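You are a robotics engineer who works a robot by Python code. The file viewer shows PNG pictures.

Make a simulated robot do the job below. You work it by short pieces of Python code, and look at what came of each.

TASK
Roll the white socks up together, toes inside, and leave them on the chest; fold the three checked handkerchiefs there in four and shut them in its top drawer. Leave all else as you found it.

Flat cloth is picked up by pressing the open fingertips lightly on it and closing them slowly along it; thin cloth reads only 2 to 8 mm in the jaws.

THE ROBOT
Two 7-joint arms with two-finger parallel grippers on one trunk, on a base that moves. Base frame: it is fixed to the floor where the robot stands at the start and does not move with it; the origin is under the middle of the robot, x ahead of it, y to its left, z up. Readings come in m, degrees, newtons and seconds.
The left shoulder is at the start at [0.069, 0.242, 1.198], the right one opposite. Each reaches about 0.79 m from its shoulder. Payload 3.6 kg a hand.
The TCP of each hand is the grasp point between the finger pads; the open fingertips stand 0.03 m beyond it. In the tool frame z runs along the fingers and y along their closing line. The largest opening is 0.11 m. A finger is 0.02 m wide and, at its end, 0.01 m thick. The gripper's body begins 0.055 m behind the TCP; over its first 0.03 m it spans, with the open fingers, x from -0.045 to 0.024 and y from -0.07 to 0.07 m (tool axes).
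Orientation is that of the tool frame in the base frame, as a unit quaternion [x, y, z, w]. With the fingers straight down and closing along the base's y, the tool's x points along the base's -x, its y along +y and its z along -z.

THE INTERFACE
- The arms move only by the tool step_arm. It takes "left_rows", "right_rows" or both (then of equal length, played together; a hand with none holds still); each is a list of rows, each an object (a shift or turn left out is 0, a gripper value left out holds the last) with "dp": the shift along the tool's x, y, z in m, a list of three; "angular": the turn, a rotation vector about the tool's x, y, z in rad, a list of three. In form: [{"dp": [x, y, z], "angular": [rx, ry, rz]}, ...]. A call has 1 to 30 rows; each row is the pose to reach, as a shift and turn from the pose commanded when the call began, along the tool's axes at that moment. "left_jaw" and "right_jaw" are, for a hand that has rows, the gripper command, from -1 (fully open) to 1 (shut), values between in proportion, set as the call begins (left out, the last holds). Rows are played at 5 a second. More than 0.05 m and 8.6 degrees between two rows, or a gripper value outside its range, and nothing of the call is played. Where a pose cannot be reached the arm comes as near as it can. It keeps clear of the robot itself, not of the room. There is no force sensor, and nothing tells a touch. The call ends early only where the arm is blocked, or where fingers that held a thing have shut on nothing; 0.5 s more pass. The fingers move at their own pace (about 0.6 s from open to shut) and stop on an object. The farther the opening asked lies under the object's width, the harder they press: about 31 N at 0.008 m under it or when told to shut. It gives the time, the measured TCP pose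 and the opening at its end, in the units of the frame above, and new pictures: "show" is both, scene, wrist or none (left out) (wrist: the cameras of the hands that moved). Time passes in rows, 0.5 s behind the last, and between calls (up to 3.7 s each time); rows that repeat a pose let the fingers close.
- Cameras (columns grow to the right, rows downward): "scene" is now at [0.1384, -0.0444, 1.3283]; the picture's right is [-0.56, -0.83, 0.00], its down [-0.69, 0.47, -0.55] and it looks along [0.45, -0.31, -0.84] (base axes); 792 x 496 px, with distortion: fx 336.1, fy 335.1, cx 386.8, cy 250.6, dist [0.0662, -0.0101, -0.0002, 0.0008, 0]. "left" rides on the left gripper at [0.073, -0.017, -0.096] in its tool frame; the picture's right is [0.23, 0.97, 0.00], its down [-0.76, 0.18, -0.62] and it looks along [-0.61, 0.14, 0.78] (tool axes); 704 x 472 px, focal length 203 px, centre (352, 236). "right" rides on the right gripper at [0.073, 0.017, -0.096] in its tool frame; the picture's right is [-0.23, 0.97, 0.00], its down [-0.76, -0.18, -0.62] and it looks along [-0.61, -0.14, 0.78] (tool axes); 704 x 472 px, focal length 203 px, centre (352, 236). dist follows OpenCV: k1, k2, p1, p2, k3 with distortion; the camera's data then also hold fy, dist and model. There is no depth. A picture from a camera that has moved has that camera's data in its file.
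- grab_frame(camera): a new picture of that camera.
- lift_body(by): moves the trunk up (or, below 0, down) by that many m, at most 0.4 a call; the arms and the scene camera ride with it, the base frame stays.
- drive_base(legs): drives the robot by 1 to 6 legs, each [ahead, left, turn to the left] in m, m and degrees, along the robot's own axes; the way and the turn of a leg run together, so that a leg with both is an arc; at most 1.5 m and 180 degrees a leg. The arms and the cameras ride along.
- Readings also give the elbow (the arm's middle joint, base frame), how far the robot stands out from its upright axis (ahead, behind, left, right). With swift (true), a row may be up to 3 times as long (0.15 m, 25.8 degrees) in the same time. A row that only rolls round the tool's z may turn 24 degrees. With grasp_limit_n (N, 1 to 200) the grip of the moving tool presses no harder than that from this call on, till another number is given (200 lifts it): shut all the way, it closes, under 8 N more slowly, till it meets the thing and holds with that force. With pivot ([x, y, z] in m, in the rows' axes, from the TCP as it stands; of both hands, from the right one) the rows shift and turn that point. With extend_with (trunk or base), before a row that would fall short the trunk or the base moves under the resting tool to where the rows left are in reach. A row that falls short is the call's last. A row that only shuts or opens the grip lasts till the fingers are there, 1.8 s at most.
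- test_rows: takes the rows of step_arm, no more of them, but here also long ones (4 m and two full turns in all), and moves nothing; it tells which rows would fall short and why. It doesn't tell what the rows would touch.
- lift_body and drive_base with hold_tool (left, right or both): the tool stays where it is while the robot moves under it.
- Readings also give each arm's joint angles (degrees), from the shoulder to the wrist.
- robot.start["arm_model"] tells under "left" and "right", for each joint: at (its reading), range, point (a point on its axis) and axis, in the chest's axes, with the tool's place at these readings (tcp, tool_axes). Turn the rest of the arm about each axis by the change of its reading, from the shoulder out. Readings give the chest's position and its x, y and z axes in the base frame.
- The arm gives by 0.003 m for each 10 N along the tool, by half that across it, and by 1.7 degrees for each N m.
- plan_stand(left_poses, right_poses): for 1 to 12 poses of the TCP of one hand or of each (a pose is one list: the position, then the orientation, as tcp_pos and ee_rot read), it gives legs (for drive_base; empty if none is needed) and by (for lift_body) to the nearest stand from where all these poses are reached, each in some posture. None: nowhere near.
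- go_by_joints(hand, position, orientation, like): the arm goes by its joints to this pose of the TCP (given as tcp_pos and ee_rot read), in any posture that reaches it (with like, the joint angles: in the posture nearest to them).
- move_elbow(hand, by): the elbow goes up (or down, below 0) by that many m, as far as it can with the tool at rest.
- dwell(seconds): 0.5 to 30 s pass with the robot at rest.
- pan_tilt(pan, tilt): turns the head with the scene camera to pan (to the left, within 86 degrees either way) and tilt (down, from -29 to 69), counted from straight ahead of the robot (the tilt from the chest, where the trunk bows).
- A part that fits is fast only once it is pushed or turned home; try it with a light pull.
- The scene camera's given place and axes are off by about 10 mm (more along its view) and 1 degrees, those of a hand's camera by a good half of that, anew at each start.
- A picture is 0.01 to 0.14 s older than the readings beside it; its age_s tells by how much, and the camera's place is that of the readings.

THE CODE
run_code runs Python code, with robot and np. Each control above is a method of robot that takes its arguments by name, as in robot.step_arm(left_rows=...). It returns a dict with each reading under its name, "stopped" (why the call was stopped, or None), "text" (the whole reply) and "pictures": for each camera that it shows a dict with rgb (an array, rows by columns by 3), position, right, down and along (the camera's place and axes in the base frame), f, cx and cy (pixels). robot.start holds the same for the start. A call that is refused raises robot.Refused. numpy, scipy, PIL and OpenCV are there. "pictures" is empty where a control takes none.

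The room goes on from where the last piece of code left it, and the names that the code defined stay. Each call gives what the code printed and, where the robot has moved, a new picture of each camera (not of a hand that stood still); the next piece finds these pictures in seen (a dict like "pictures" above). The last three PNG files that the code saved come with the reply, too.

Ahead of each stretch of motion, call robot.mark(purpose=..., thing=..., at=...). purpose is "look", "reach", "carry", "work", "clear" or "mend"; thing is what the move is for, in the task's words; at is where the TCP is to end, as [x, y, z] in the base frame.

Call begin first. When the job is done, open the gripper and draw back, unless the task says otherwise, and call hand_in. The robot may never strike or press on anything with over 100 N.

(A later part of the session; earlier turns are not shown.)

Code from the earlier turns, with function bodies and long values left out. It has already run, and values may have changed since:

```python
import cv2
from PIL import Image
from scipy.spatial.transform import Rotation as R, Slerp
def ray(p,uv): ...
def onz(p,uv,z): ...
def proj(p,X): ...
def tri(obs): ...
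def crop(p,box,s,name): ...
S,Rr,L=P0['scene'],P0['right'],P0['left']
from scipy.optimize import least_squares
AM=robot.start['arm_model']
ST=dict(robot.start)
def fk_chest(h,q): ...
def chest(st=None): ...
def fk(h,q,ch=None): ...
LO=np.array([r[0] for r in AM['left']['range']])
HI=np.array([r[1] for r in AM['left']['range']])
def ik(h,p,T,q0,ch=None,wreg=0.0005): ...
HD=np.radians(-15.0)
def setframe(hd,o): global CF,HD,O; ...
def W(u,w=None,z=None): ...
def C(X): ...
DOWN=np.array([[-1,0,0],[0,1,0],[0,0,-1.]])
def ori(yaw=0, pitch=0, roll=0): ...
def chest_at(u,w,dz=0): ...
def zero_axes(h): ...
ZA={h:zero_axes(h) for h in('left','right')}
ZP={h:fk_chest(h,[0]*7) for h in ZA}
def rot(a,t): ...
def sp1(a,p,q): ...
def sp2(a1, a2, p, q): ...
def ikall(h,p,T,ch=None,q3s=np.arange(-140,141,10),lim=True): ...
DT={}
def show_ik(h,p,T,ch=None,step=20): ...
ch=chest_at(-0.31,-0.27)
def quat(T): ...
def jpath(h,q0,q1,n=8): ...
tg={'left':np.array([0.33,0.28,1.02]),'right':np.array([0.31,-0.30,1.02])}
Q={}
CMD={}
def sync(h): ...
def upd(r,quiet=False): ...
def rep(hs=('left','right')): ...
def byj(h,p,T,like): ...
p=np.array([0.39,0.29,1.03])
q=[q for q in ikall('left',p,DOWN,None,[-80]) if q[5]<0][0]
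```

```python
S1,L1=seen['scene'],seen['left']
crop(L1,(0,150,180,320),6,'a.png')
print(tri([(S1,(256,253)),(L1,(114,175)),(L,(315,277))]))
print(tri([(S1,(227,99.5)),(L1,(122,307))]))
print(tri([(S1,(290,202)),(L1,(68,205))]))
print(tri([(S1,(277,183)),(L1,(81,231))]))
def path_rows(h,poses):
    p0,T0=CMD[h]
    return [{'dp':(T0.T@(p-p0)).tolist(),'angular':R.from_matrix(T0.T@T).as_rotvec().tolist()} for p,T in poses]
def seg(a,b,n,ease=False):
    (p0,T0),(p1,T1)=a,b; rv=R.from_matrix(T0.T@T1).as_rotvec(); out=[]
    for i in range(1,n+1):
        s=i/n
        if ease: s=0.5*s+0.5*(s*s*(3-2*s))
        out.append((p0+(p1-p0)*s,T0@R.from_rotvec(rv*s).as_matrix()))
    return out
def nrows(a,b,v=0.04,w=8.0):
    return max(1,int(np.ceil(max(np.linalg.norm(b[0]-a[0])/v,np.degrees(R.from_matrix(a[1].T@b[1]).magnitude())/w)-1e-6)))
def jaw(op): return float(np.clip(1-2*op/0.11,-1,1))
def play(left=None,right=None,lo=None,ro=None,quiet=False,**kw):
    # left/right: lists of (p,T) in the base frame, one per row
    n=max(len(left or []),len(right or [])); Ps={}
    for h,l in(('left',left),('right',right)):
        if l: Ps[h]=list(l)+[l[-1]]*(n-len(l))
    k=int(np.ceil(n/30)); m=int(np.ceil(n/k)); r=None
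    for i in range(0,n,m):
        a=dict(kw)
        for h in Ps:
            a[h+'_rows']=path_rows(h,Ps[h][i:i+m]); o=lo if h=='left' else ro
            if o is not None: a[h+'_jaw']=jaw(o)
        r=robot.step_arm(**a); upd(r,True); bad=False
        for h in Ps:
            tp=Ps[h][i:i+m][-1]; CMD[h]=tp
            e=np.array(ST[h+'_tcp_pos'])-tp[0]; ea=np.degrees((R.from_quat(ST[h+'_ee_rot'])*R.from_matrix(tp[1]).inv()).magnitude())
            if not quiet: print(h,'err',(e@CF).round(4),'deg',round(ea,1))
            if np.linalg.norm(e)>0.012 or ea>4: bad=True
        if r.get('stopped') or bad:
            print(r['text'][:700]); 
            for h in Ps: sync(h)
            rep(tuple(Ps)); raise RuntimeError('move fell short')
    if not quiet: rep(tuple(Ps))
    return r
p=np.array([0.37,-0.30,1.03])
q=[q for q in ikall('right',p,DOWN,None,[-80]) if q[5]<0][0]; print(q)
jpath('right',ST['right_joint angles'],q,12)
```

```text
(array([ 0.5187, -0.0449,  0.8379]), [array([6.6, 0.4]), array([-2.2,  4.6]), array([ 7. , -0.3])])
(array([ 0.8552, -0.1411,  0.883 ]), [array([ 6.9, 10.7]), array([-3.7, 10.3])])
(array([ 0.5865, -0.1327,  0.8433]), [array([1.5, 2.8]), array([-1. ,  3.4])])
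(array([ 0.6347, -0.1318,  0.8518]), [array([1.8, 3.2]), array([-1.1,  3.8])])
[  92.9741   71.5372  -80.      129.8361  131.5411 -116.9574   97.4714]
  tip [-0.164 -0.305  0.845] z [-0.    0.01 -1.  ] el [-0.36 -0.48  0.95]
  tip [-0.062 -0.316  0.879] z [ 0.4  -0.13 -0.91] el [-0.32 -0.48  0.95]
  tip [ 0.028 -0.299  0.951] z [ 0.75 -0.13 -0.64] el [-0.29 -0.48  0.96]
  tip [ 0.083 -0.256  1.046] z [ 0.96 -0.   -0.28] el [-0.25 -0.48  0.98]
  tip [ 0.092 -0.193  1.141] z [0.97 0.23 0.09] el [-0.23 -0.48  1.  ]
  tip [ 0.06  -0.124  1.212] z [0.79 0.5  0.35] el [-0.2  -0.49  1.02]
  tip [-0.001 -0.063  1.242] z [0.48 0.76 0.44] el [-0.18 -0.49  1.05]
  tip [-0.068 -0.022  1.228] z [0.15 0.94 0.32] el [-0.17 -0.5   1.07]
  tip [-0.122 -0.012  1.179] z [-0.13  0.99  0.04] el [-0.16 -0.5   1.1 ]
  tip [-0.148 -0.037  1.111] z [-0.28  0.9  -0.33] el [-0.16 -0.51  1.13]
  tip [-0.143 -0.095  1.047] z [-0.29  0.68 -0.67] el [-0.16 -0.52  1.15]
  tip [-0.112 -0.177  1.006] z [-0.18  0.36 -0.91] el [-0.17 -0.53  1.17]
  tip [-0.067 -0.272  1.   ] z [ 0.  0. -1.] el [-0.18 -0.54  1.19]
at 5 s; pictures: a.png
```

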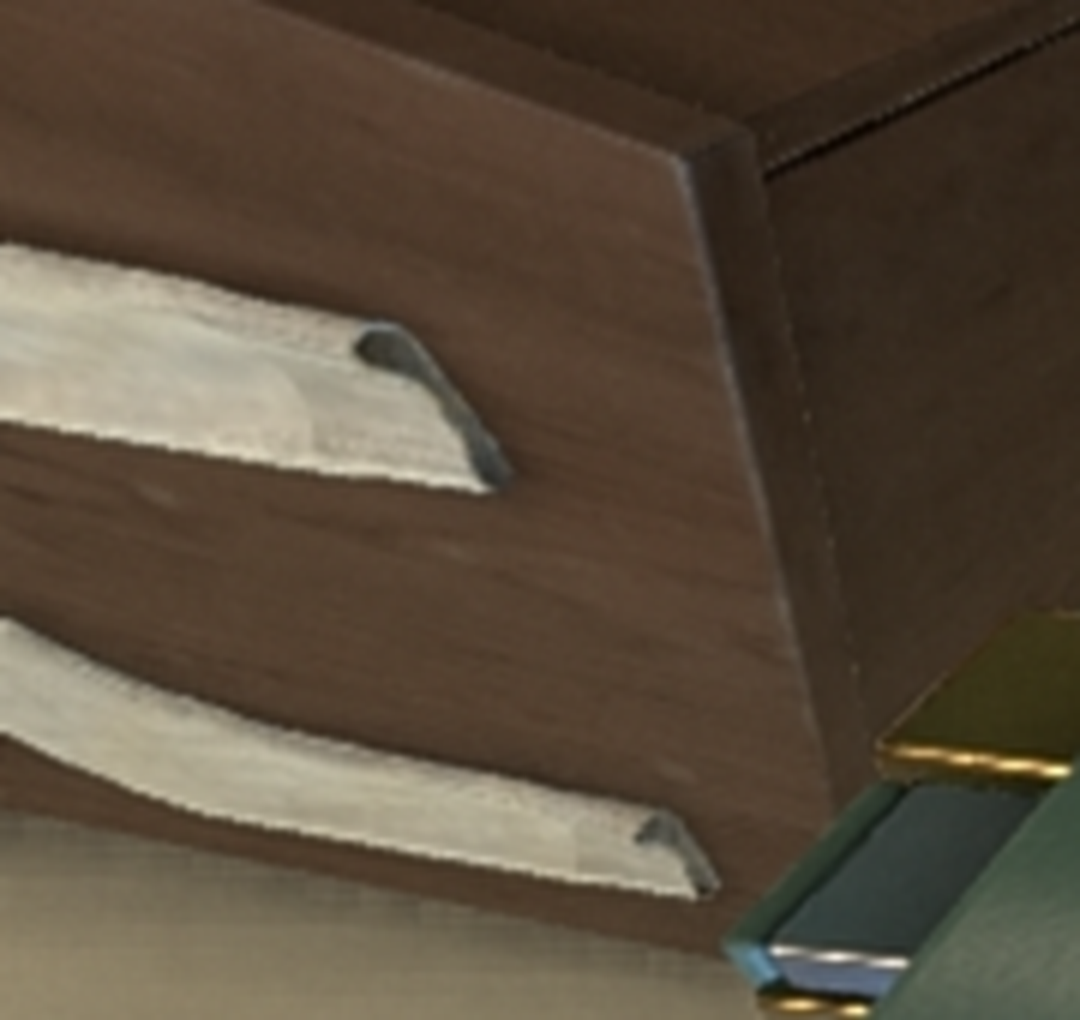

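```python
robot.mark(purpose='reach',thing='white socks',at=p.tolist())
a=CMD['right']; b=(a[0]+[0.02,0,0.08],a[1])
play(right=seg(a,b,2))
try:
    r=byj('right',p,DOWN,q); print(r['text'])
except robot.Refused as e: print('REF',e)
```

```text
right err [-0.0106 -0.003  -0.0502] deg 0.3
clock: 5.9
left_tcp_pos: [0.3904, 0.2902, 1.0296]
left_ee_rot: [0.001, 1.0, 0.001, 0.002]
left_opening: 0.11
left_joint angles: [93.6, 67.5, -80.6, 126.0, 131.0, -117.3, 97.8]
left_elbow: [0.2147, 0.5188, 1.1922]
right_tcp_pos: [0.2766, -0.3081, 0.9038]
right_ee_rot: [-0.002, 1.0, 0.003, -0.001]
right_opening: 0.11
right_joint angles: [-1.6, 44.1, 0.2, 143.8, 156.3, 165.4, 144.0]
right_elbow: [0.0609, -0.4591, 0.972]
right hand out of reach, approached as far as the arm can: row 1 (row 1: joint 4, 6 at its end (1 is at the shoulder); short by 0.011 m and 0.0 degrees)
right joints allow a turn about the tool's z of: [20.0, -320.0]
trunk travel left (down, up): [-0.313, 0.45]
robot x, y, headi
right C [-0.1551 -0.3036  0.9038] z [-0.    0.01 -1.  ] y [-0.26  0.96  0.01] open 0.11 q [ -2  44   0 144 156 165 144]
t 5.9 chest [0.049, -0.0001, 1.2008]
Traceback (most recent call last):
  File "code11", line 4, in <module>
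    play(right=seg(a,b,2))
    ~~~~^^^^^^^^^^^^^^^^^^
  File "code10", line 41, in play
    rep(tuple(Ps)); raise RuntimeError('move fell short')
                    ^^^^^^^^^^^^^^^^^^^^^^^^^^^^^^^^^^^^^
RuntimeError: move fell short
at 6 s; pictures: scene, right
```

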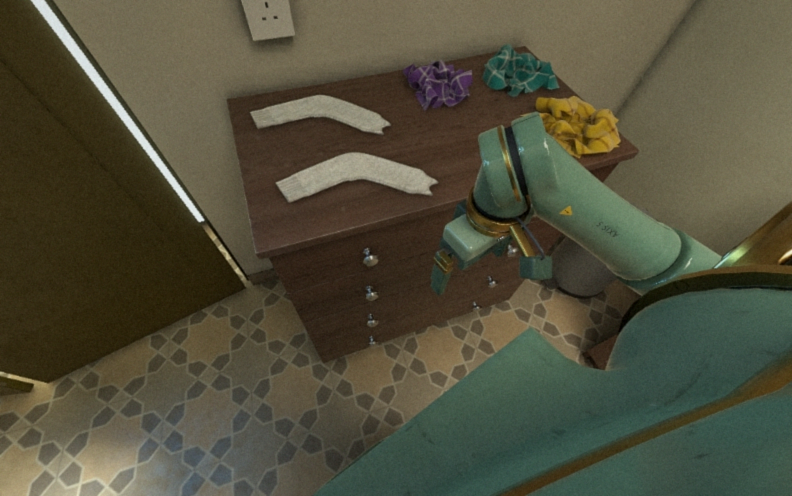

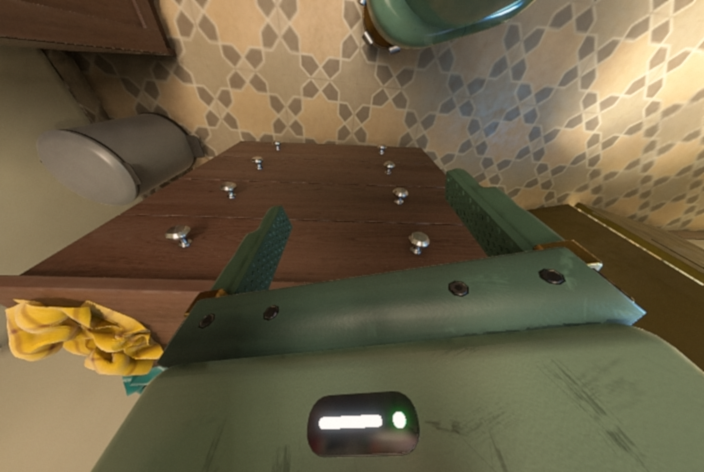

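```python
R1=seen['right'];S2=seen['scene']
try:
    r=byj('right',p,DOWN,q); print(r['text'])
except robot.Refused as e: print('REF',e)
```

```text
left C [-0.1997  0.3039  1.0296] z [ 0.  0. -1.] y [-0.26  0.97  0.  ] open 0.11 q [  94   68  -81  126  131 -117   98]
right C [-0.0665 -0.2715  1.0297] z [-0.  0. -1.] y [-0.26  0.97  0.  ] open 0.11 q [  91   72  -78  130  132 -118   98]
t 11.7 chest [0.0496, -0.0, 1.1999]
clock: 11.7
left_tcp_pos: [0.3907, 0.2902, 1.0296]
left_ee_rot: [0.001, 1.0, 0.001, 0.002]
left_opening: 0.11
left_joint angles: [93.7, 67.5, -80.6, 126.0, 131.2, -117.4, 97.8]
left_elbow: [0.2147, 0.5188, 1.1922]
right_tcp_pos: [0.3705, -0.3, 1.0297]
right_ee_rot: [0.001, 1.0, 0.002, -0.001]
right_opening: 0.11
right_joint angles: [91.0, 71.5, -77.5, 129.7, 132.2, -118.0, 98.0]
right_elbow: [0.195, -0.5289, 1.189]
trunk travel left (down, up): [-0.313, 0.45]
robot x, y, heading: [-0.0005, 0.0007, -0.2]
stands out: [0.44, 0.27, 0.59, 0.6]
chest position: [0.0496, -0.0, 1.1999]
chest axes: [[0.9907, 0.0, -0.1363], [0.0, 1.0, 0.0], [0.1363, 0.0, 0.9907]]
head pan, tilt: [-34.3, 56.8]
at 12 s; pictures: scene, right
```

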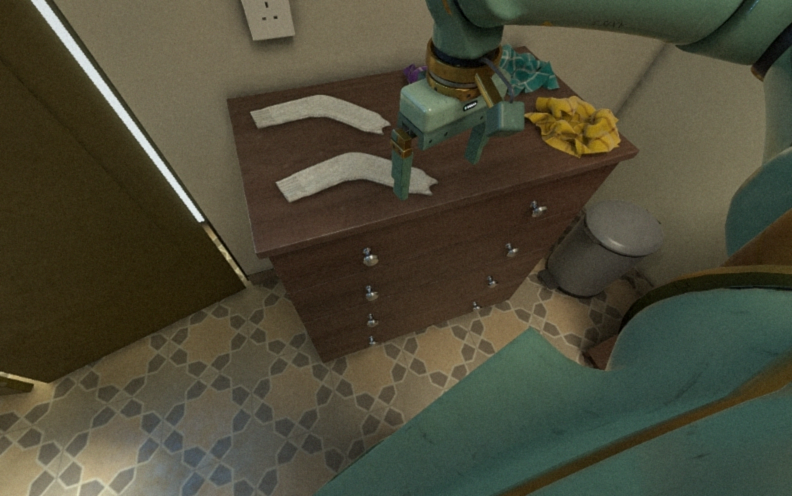

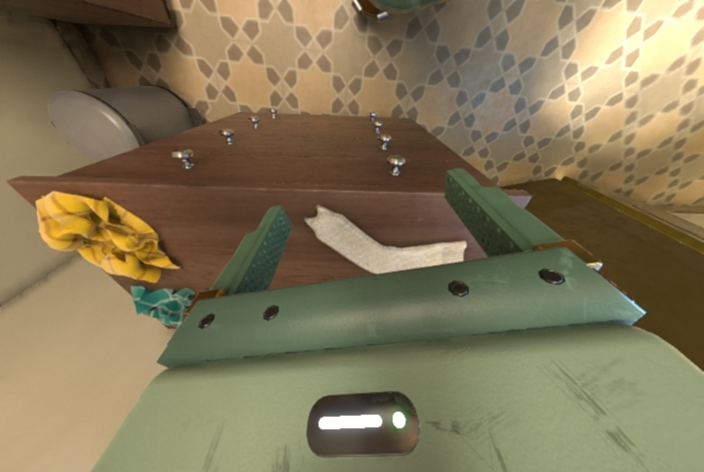

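```python
R2=seen['right'];S3=seen['scene']
fl=tri([(S3,(256,253)),(L1,(114,175)),(L,(315,277)),(R2,(531,196))]);print(fl)
fr=tri([(S3,(639,150)),(R2,(7,181))]);print(fr)
print(onz(R2,[(531,196),(7,181)],0.835),onz(S3,[(256,253),(639,150)],0.835))
e=onz(R2,[(440,193),(200,187)],0.835);print(np.degrees(np.arctan2(*(e[0]-e[1])[:2])))
e=onz(S3,[(256,253),(639,150)],0.835);print(np.degrees(np.arctan2(*(e[0]-e[1])[:2])))
e=onz(L1,[(114,175),(0,133)],0.835);print(np.degrees(np.arctan2(*(e[0]-e[1])[:2])))
```

```text
(array([ 0.5138, -0.0434,  0.8404]), [array([6.4, 2. ]), array([-4.2,  2.4]), array([ 8.3, -0.9]), array([-1. ,  4.1])])
(array([ 0.3017, -0.7383,  0.8762]), [array([ 0.1, -0.2]), array([ 0.2, -0.1])])
[[ 0.5101 -0.0395  0.835 ]
 [ 0.3023 -0.8137  0.835 ]] [[ 0.5278 -0.0359  0.835 ]
 [ 0.3164 -0.801   0.835 ]]
14.80099339796438
15.447311550493362
14.737065304551864
at 12 s; pictures: none, as the robot has not moved
```

```python
setframe(np.radians(-14.9),[0.512,-0.041,0])
g=W(-0.32,-0.26,0); print(g)
def drive_to(u,w,hd=None,**kw):
    x,y,t=ST['robot x, y, heading']; t=np.radians(t); g=W(u,w,0)
    hd=HD if hd is None else hd
    d=R.from_euler('z',-t).apply([g[0]-x,g[1]-y,0]); dt=hd-t
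    return d,np.degrees(dt)
d,dt=drive_to(-0.32,-0.26);print(d,dt)
# an arc's chord is turned by half of the leg's turn
dd=R.from_euler('z',-np.radians(dt)/2).apply(d); print(dd)
robot.mark(purpose='reach',thing='white socks',at=W(0.06,0.03,1.03).tolist())
r=robot.drive_base(legs=[[float(dd[0]),float(dd[1]),float(dt)]]);upd(r);print(r['text'])
r=robot.pan_tilt(pan=-5,tilt=48);upd(r,True)
for h in('left','right'): sync(h)
x,y,t=ST['robot x, y, heading'];print(C([x,y,0]),t)
```

```text
[ 0.1359 -0.21    0.    ]
[ 0.1371 -0.2102  0.    ] -14.700000000000001
[ 0.1629 -0.1909  0.    ]
left C [0.0688 0.031  1.0296] z [ 0.  0. -1.] y [0. 1. 0.] open 0.11 q [  94   68  -81  126  131 -117   98]
right C [ 0.0503 -0.5592  1.0293] z [-0.  0. -1.] y [0. 1. 0.] open 0.11 q [  91   72  -78  130  132 -118   98]
t 14.4 chest [0.183, -0.2224, 1.2]
clock: 14.4
left_tcp_pos: [0.5865, -0.0287, 1.0296]
left_ee_rot: [0.13, 0.992, 0.0, 0.002]
left_opening: 0.11
left_joint angles: [93.7, 67.5, -80.6, 126.1, 131.1, -117.3, 97.9]
left_elbow: [0.4751, 0.2382, 1.192]
right_tcp_pos: [0.4168, -0.5943, 1.0293]
right_ee_rot: [0.13, 0.992, 0.002, -0.001]
right_opening: 0.11
right_joint angles: [91.0, 71.5, -77.6, 129.8, 132.1, -118.0, 98.1]
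right_elbow: [0.1879, -0.77, 1.189]
trunk travel left (down, up): [-0.313, 0.45]
robot x, y, heading: [0.1375, -0.2106, -14.7]
stands out: [0.44, 0.3, 0.58, 0.6]
chest position: [0.183, -0.2224, 1.2]
chest axes: [[0.9579, -0.2525, -0.1365], [0.2549, 0.967, 0.0003], [0.1319, -0.0351, 0.9906]]
head pan, tilt: [-34.3, 56.8]
[-0.3183 -0.2602  0.    ] -14.7
at 16 s; pictures: scene, right, left
```

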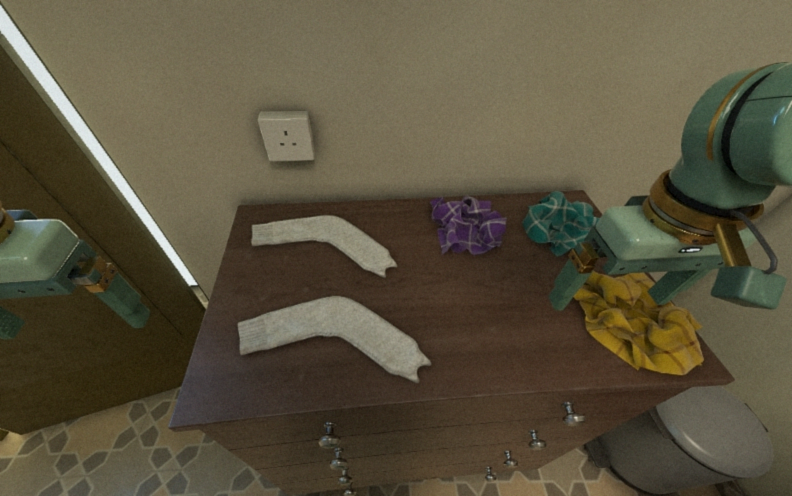

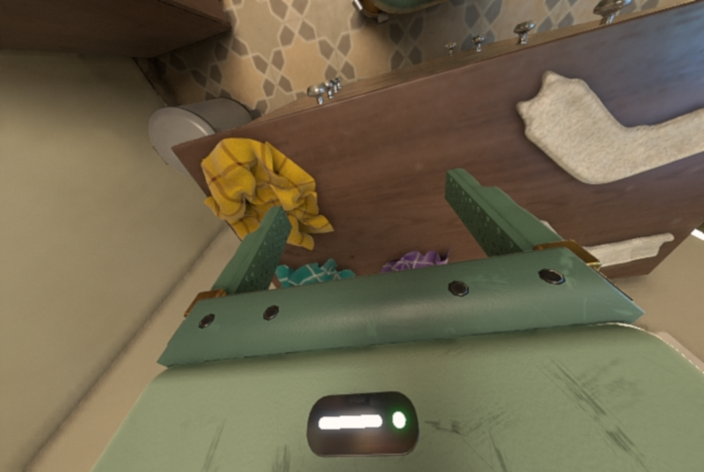

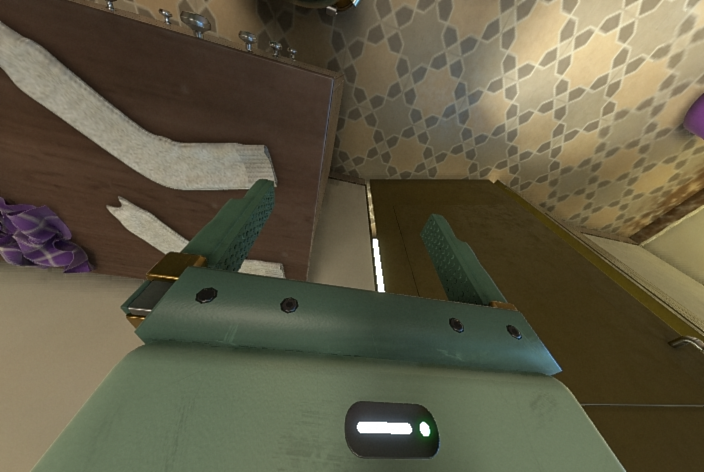

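```python
S4,L4,R4=seen['scene'],seen['left'],seen['right']
from PIL import ImageDraw
def gcrop(p,box,s,name,step=20,pts=None,gam=1.0):
    a=p['rgb'] if isinstance(p,dict) else p
    if gam!=1: a=(255*(a/255.)**gam).astype(np.uint8)
    im=Image.fromarray(a).crop(box); im=im.resize((int(im.width*s),int(im.height*s)),Image.BICUBIC); d=ImageDraw.Draw(im)
    for x in range(int(np.ceil(box[0]/step))*step,box[2],step):
        X=(x+0.5-box[0])*s; d.line([(X,0),(X,8)],fill='yellow'); d.text((X+2,8),str(x),fill='yellow')
        for y in range(int(np.ceil(box[1]/step))*step,box[3],step):
            Y=(y+0.5-box[1])*s; d.ellipse([X-1,Y-1,X+1,Y+1],fill='cyan')
    for y in range(int(np.ceil(box[1]/step))*step,box[3],step):
        Y=(y+0.5-box[1])*s; d.line([(0,Y),(8,Y)],fill='yellow'); d.text((10,Y-5),str(y),fill='yellow')
    if pts is not None:
        for u,v in pts:
            X=(u+0.5-box[0])*s;Y=(v+0.5-box[1])*s; d.ellipse([X-4,Y-4,X+4,Y+4],outline='red')
    im.save(name)
gcrop(S4,(110,190,450,450),4,'a.png')
gcrop(L4,(0,0,360,300),4,'b.png')
gcrop(R4,(440,0,704,300),4,'c.png')
```

```text
at 16 s; pictures: a.png, b.png, c.png
```

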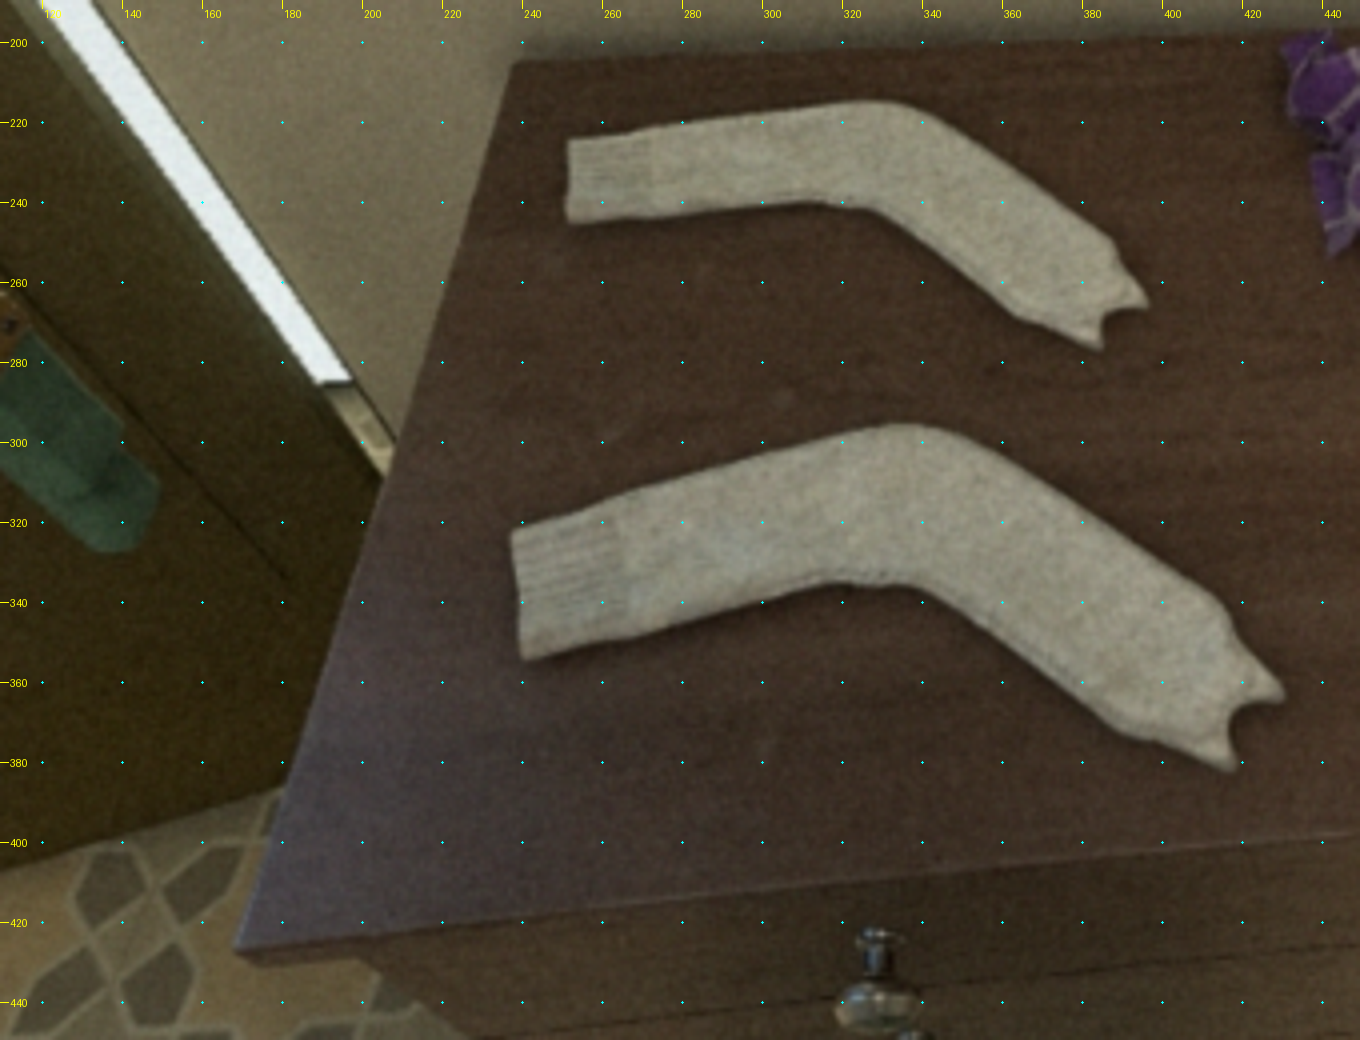

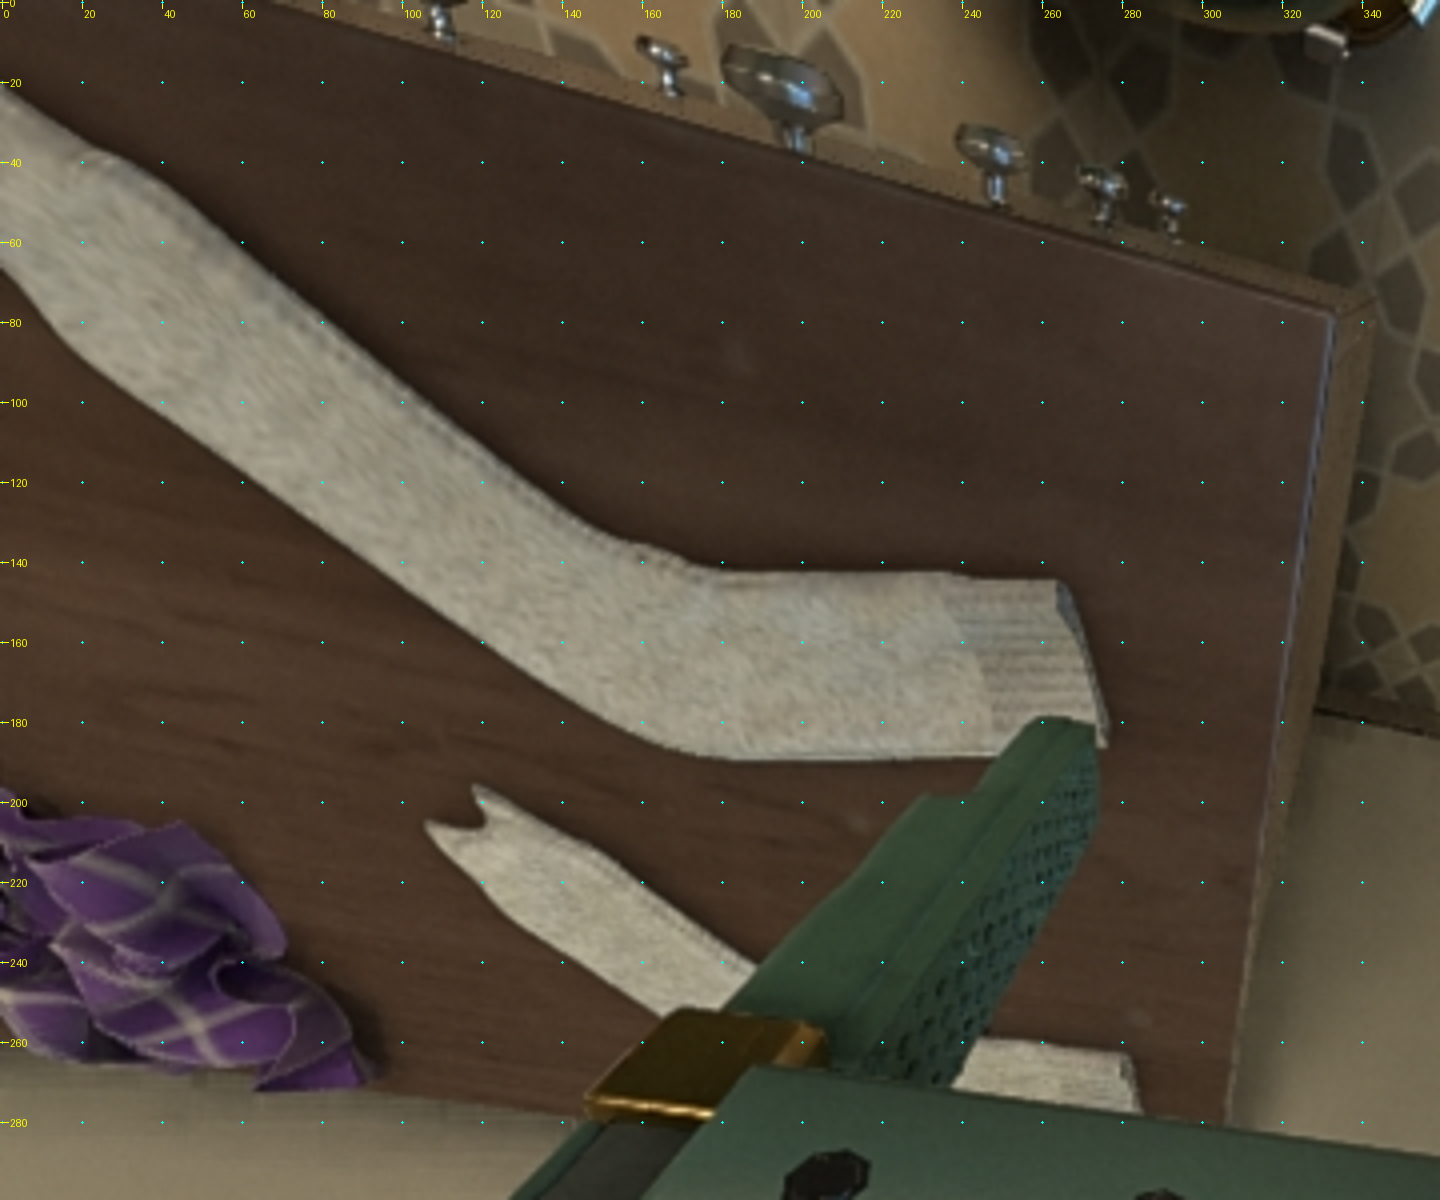

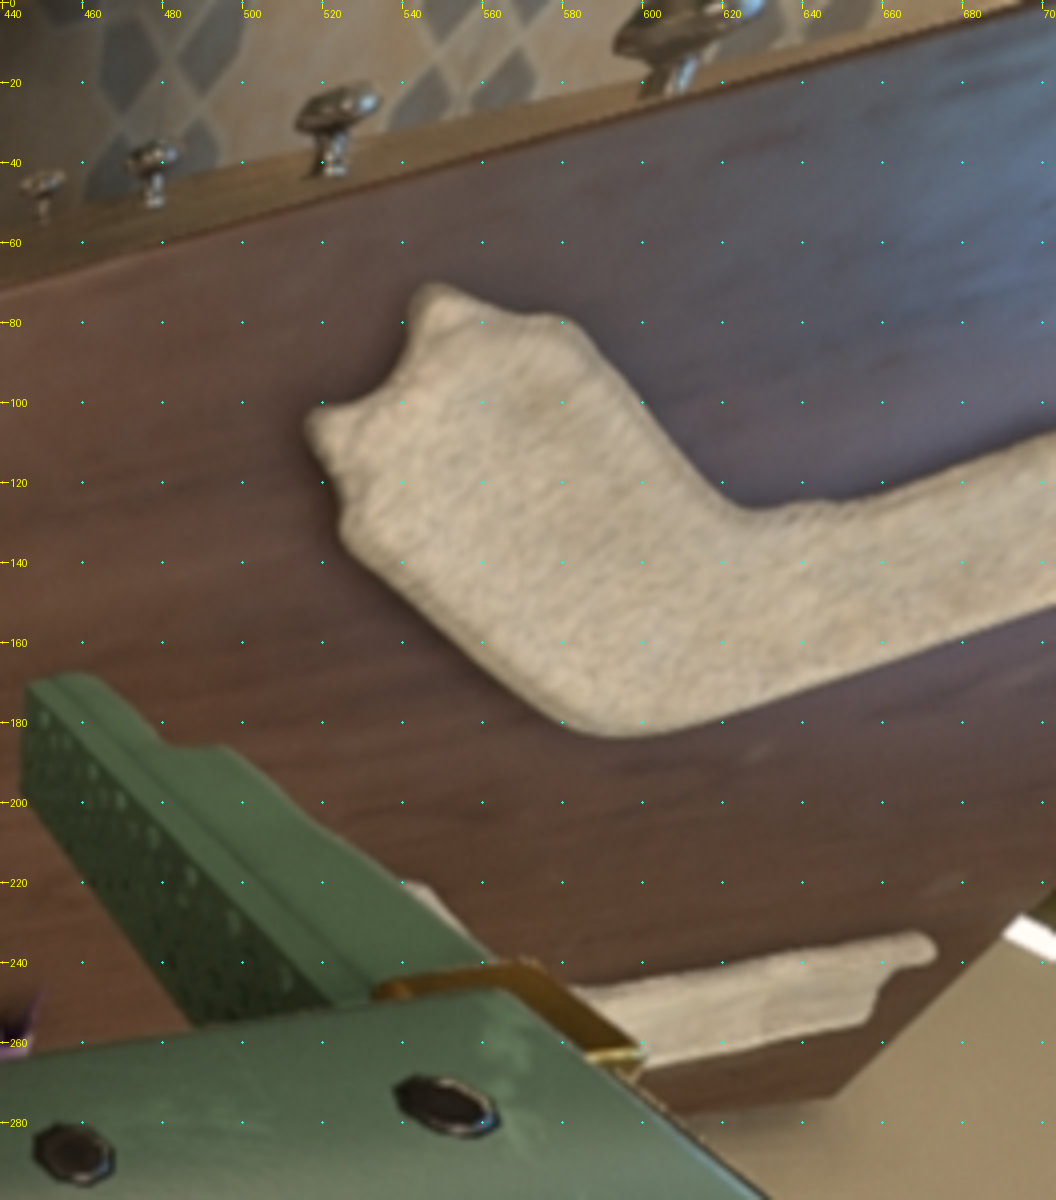

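```python
def tool(h,st=None):
    st=st or ST; return np.array(st[h+'_tcp_pos']),R.from_quat(st[h+'_ee_rot']).as_matrix()
ST4=dict(ST)
for h,p_ in(('left',L4),('right',R4)):
    t,T=tool(h); print(h,proj(p_,[t+T@[x,y,0.03] for y in(-0.055,0.055) for x in(0.01,-0.01)]).round(1), proj(S4,[t+T@[x,y,0.03] for y in(-0.055,0.055) for x in(0.01,-0.01)]).round(1))
def corr(p,c):
    M=np.stack([p['right'],p['down'],p['along']],1); M=R.from_matrix(M).as_matrix()
    M2=M@R.from_rotvec(c[3:]).as_matrix(); q=dict(p); q['position']=np.array(p['position'])+M@c[:3]
    q['right'],q['down'],q['along']=M2.T; return q
obs=[ # cam, picture, name, uv
('scene',S4,'FL',(168,426.5)),('scene',S4,'BL',(237.8,204.5)),('scene',S4,'FR',(735,379)),('scene',S4,'BR',(583,190)),
('scene',S3,'FL',(256,253)),('scene',S3,'BL',(227,99.5)),('scene',S3,'FR',(639,150)),('scene',S,'BR',(525,46)),
('left',L4,'FL',(332.5,78.5)),('left',L1,'FL',(113.5,176)),('left',L1,'BL',(121,308)),('left',L,'FL',(315,277)),
('right',R2,'FL',(531,196)),('right',R2,'FR',(7,181)),('right',R4,'FR',(171,148)),('right',R4,'BL',(647.5,274)),
('scene',S4,'t1a',(429.7,363)),('scene',S4,'t1b',(417,381)),('right',R4,'t1a',(517,104)),('right',R4,'t1b',(547,72)),
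('scene',S3,'t1a',(437,182)),('scene',S3,'t1b',(431,194)),('right',R2,'t1a',(305,219)),('right',R2,'t1b',(318,206)),('left',L,'t1b',(7.5,194.5)),
('scene',S4,'t2a',(396,265.5)),('scene',S4,'t2b',(384.5,276)),('left',L4,'t2a',(106.5,205.5)),('left',L4,'t2b',(118,196)),('left',L,'t2a',(74,303.5)),('left',L,'t2b',(91,300)),
('scene',S,'t2a',(390,124.5)),('scene',S,'t2b',(383,133.5)),
('scene',S4,'c1a',(240,352)),('left',L4,'c1a',(265,146)),('left',L1,'c1a',(62,206)),('scene',S3,'c1a',(289.5,200.5)),
('scene',S4,'c1b',(237.7,323)),('left',L4,'c1b',(275,185)),('left',L1,'c1b',(82,230)),('scene',S3,'c1b',(277,183)),
('scene',S4,'k0',(328.5,440.5)),('left',L4,'k0',(195,20.5)),('right',R4,'k0',(611,6)),('scene',S,'k0',(370.5,260)),('left',L,'k0',(210,179.5)),('right',Rr,'k0',(424,256)),('right',R2,'k0',(396,161)),
('left',L4,'k1',(247,36.5)),('right',R4,'k1',(524,26.5)),('scene',S,'k1',(372,295.5)),('left',L,'k1',(252,146.5)),('right',Rr,'k1',(403,202.5)),
('scene',S4,'k2',(573,419)),('right',Rr,'k2',(170,249.5)),('right',R2,'k2',(182,154)),('scene',S3,'k2',(538,210)),
]
names=sorted({o[2] for o in obs}-{'FL','FR','BL','BR'})
X0={n:tri([(o[1],o[3]) for o in obs if o[2]==n])[0] for n in names}
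CI={'scene':0,'left':1,'right':2}
def unpack(x):
    cs=x[:18].reshape(3,6); ox,oy,hd,wd,dp,zt=x[18:24]
    Rz=R.from_euler('z',hd).as_matrix(); X={k:np.array([ox,oy,zt])+Rz@v for k,v in dict(FL=[0,0,0],FR=[0,-wd,0],BL=[dp,0,0],BR=[dp,-wd,0]).items()}
    for i,n in enumerate(names): X[n]=x[24+3*i:27+3*i]
    return cs,X
extra=[]
def res(x):
    cs,X=unpack(x); r=[]
    for c,p_,n,uv in obs: r+=list((proj(corr(p_,cs[CI[c]]),X[n])[0]-uv)/1.2)
    for c,p_,Xw,uv,sg in extra: r+=list((proj(corr(p_,cs[CI[c]]),Xw)[0]-uv)/sg)
    r+=list(cs[0]/np.array([.006,.006,.01,.012,.012,.012]))
    for i in(1,2): r+=list(cs[i]/np.array([.004,.004,.005,.007,.007,.007]))
    for n in names:
        if n[0] in'tc': r.append((X[n][2]-x[23]-0.005)/0.003)
    return np.array(r)
x0=np.r_[np.zeros(18),0.512,-0.041,HD,0.8,0.45,0.835,np.concatenate([X0[n] for n in names])]
so=least_squares(res,x0,loss='soft_l1');cs,X=unpack(so.x);print(cs,so.x[18:24],np.degrees(so.x[20]))
for o,e in zip(obs,res(so.x)[:2*len(obs)].reshape(-1,2)*1.2):
    if np.abs(e).max()>1.5: print(o[0],o[2],o[3],e.round(1))
print({n:C(X[n]).round(4) for n in X})
print(np.sqrt(np.diag(np.linalg.inv(so.jac.T@so.jac)))[:24])
gcrop(R4,(240,150,500,280),5,'a.png');gcrop(L4,(220,150,480,280),5,'b.png');gcrop(S4,(520,180,792,400),5,'c.png')
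```

```text
left [[271.6 177.2]
 [271.9 203.9]
 [428.8 210.8]
 [417.1 232.3]] [[152.  325.4]
 [158.8 309.9]
 [ 39.6 334.9]
 [ 50.9 318.5]]
right [[274.4 209.7]
 [286.1 231.2]
 [431.2 176.7]
 [430.9 203.3]] [[669.6 301.9]
 [658.4 287.9]
 [574.6 307.5]
 [566.8 293.3]]
[[ 0.0002 -0.0003  0.0055 -0.0043  0.0213 -0.0116]
 [ 0.0036 -0.0024  0.0009  0.0099 -0.004  -0.0108]
 [-0.0038  0.0054  0.0027  0.0021  0.0017 -0.0036]] [ 0.5121 -0.047  -0.258   0.7969  0.4452  0.8374] -14.78419584634785
left FL (113.5, 176) [-5.1  0.3]
left BL (121, 308) [18.1 10. ]
left FL (315, 277) [ 4.  -0.2]
left t1b (7.5, 194.5) [ 0.6 -4.2]
left t2a (106.5, 205.5) [-4.6  0.8]
left t2b (118, 196) [-4.6  0.8]
left t2a (74, 303.5) [ 1.4 -3.7]
left t2b (91, 300) [ 0.8 -3.5]
left c1a (265, 146) [0.3 2.2]
left k0 (210, 179.5) [ 3.8 -1.1]
left k1 (252, 146.5) [ 4.  -0.1]
right k2 (182, 154) [1.7 0.6]
{'FL': array([ 0.0017, -0.0058,  0.8374]), 'FR': array([ 0.0033, -0.8026,  0.8374]), 'BL': array([ 0.4469, -0.0049,  0.8374]), 'BR': array([ 0.4485, -0.8017,  0.8374]), 'c1a': array([ 0.0941, -0.0783,  0.8414]), 'c1b': array([ 0.1454, -0.0649,  0.8403]), 'k0': array([-0.0121, -0.2029,  0.7354]), 'k1': array([-0.0155, -0.2038,  0.5672]), 'k2': array([-0.0118, -0.6021,  0.7345]), 't1a': array([ 0.052 , -0.3632,  0.8433]), 't1b': array([ 0.027 , -0.3402,  0.8451]), 't2a': array([ 0.246 , -0.3331,  0.8434]), 't2b': array([ 0.2234, -0.3085,  0.8423])}
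[0.0035 0.0033 0.0033 0.003  0.0036 0.0024 0.003  0.0033 0.0036 0.0071 0.0049 0.0041 0.0027 0.0036 0.0035 0.0049 0.0025 0.0025 0.0028 0.0028 0.0026
 0.003  0.0025 0.0041]
at 16 s; pictures: a.png, b.png, c.png
```

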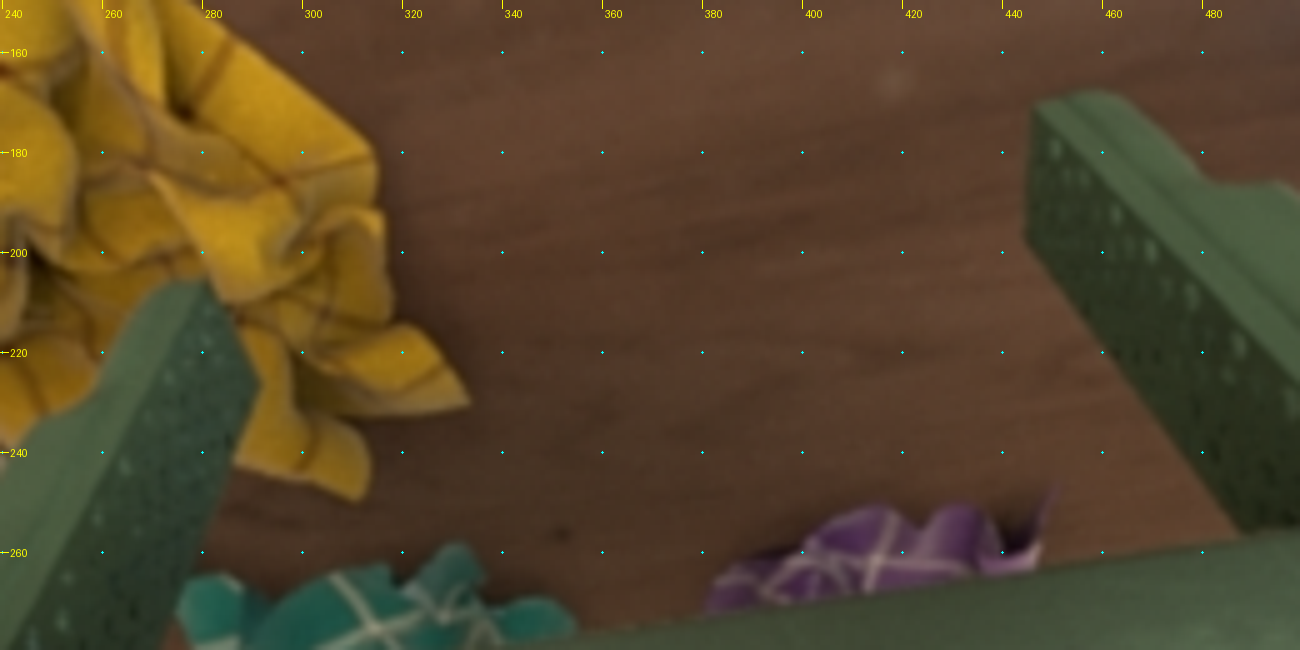

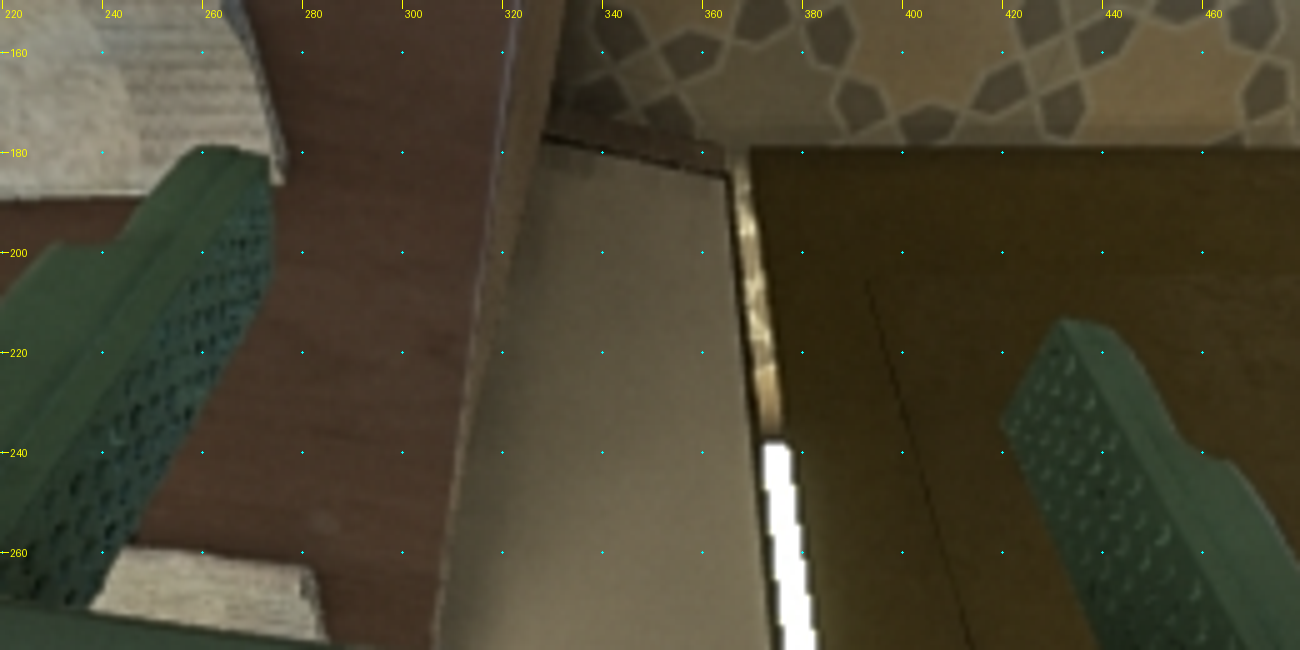

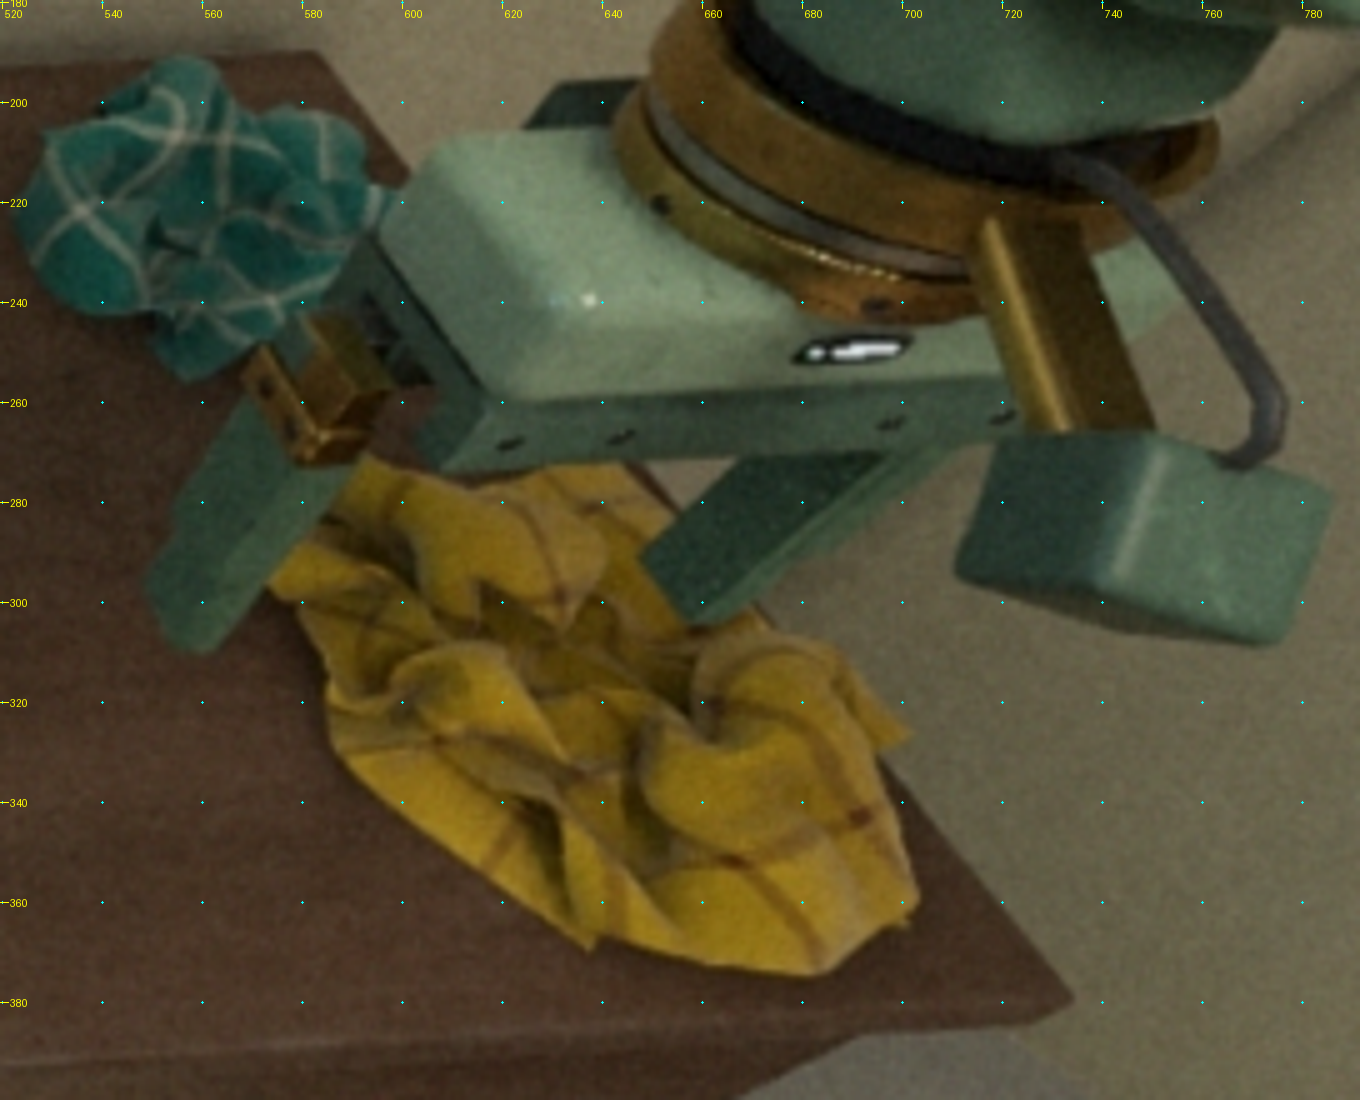

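```python
obs=[o for o in obs if not(o[1] is L or o[1] is Rr or (o[1] is L1 and o[2]=='BL'))]
extra=[]
for h,p_,uvs in(('left',L4,[(273,181),(274,206),(432,213.5),(420,234.5)]),('right',R4,[(281,206),(291.5,226),(446,170),(444.5,197.5)])):
    t,T=tool(h,ST4)
    for Xw,uv in zip([t+T@[x,y,0.03] for y in(-0.055,0.055) for x in(0.01,-0.01)],uvs): extra.append((h,p_,Xw,np.array(uv),1.0))
for h,uvs in(('left',[(143,326),(149,311)]),('right',[(658.5,304),(647.5,290.5)])):
    t,T=tool(h,ST4)
    for x,uv in zip((0.01,-0.01),uvs): extra.append(('scene',S4,t+T@[x,-0.055,0.03],np.array(uv),2.5))
so=least_squares(res,so.x,loss='soft_l1');cs,X=unpack(so.x);print(cs,so.x[18:24],np.degrees(so.x[20]))
rr=res(so.x)
for o,e in zip(obs,rr[:2*len(obs)].reshape(-1,2)*1.2):
    if np.abs(e).max()>1.5: print(o[0],o[2],o[3],e.round(1))
print(rr[2*len(obs):2*len(obs)+2*len(extra)].reshape(-1,2).round(1))
print(np.sqrt(np.diag(np.linalg.inv(so.jac.T@so.jac)))[:24])
CS=cs.copy(); setframe(so.x[20],[so.x[18],so.x[19],0]); ZT=so.x[23]
print({n:C(X[n]).round(4) for n in X})
def cam(n,src=None): return corr((src or seen)[n],CS[CI[n]])
def top(p,name,u=(-0.05,0.48),w=(0.05,-0.85),z=None,ppm=1500,pts=None,gam=1.0,step=0.05):
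    # top view in the chest frame: up is +u, right is -w
    z=ZT+0.004 if z is None else z
    us=np.arange(u[1],u[0],-1/ppm);ws=np.arange(w[0],w[1],-1/ppm); U,Wv=np.meshgrid(us,ws,indexing='ij')
    Xw=W(np.stack([U.ravel(),Wv.ravel(),np.full(U.size,z)],1))-p['position']
    x=Xw@p['right'];y=Xw@p['down'];d=Xw@p['along']; d=np.maximum(d,1e-3); x/=d;y/=d
    k=p.get('dist',np.zeros(5)); r2=np.minimum(x*x+y*y,4); g=1+k[0]*r2+k[1]*r2*r2
    mx=(p['f']*(x*g+2*k[2]*x*y+k[3]*(r2+2*x*x))+p['cx']).reshape(U.shape).astype(np.float32);my=(p.get('fy',p['f'])*(y*g+k[2]*(r2+2*y*y)+2*k[3]*x*y)+p['cy']).reshape(U.shape).astype(np.float32)
    a=cv2.remap(p['rgb'],mx,my,cv2.INTER_CUBIC)
    if gam!=1: a=(255*(a/255.)**gam).astype(np.uint8)
    im=Image.fromarray(a); d=ImageDraw.Draw(im)
    for uu in np.arange(np.ceil(u[0]/step)*step,u[1],step):
        Y=(u[1]-uu)*ppm; d.text((2,Y-5),'%.2f'%uu,fill='yellow')
        for ww in np.arange(np.floor(w[0]/step)*step,w[1],-step):
            Xx=(w[0]-ww)*ppm; d.ellipse([Xx-1.5,Y-1.5,Xx+1.5,Y+1.5],fill='cyan')
    for ww in np.arange(np.floor(w[0]/step)*step,w[1],-step): d.text(((w[0]-ww)*ppm-12,2),'%.2f'%ww,fill='yellow')
    for q_ in (pts if pts is not None else []):
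        Xx=(w[0]-q_[1])*ppm;Y=(u[1]-q_[0])*ppm; d.ellipse([Xx-5,Y-5,Xx+5,Y+5],outline='red',width=2)
    if name: im.save(name)
    return im
top(cam('scene'),'a.png')
```

```text
[[ 0.0032 -0.0014  0.0069 -0.0059  0.0206 -0.0101]
 [-0.0003 -0.0021  0.0007 -0.0008 -0.0083 -0.0009]
 [-0.0065  0.0022  0.0059 -0.0042  0.     -0.0027]] [ 0.5138 -0.0491 -0.2599  0.7987  0.4467  0.8342] -14.893704840197234
scene c1b (237.7, 323) [ 1.6 -0.1]
[[ 0.6 -0.9]
 [-0.1  0.6]
 [-0.5 -0. ]
 [-0.4  0.3]
 [-0.4 -1.7]
 [ 0.7  1. ]
 [-0.2 -0.5]
 [-0.4  0.4]
 [-4.2 -0.5]
 [-3.5 -0.9]
 [-0.  -0.1]
 [ 0.  -0.4]]
[0.0025 0.0019 0.0013 0.0029 0.0035 0.0021 0.0007 0.0008 0.001  0.0048 0.0038 0.0028 0.0006 0.0008 0.0009 0.0044 0.0022 0.0023 0.0012 0.0011 0.0021
 0.0027 0.0023 0.0015]
{'FL': array([0.    , 0.    , 0.8342]), 'FR': array([-0.    , -0.7987,  0.8342]), 'BL': array([0.4467, 0.    , 0.8342]), 'BR': array([ 0.4467, -0.7987,  0.8342]), 'c1a': array([ 0.0906, -0.0747,  0.8421]), 'c1b': array([ 0.1426, -0.0617,  0.8409]), 'k0': array([-0.0142, -0.1986,  0.7294]), 'k1': array([-0.0162, -0.1988,  0.5588]), 'k2': array([-0.0172, -0.5931,  0.74  ]), 't1a': array([ 0.0493, -0.3593,  0.8398]), 't1b': array([ 0.0244, -0.3357,  0.8397]), 't2a': array([ 0.244 , -0.3296,  0.8392]), 't2b': array([ 0.2216, -0.3051,  0.838 ])}
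at 16 s; pictures: a.png
```

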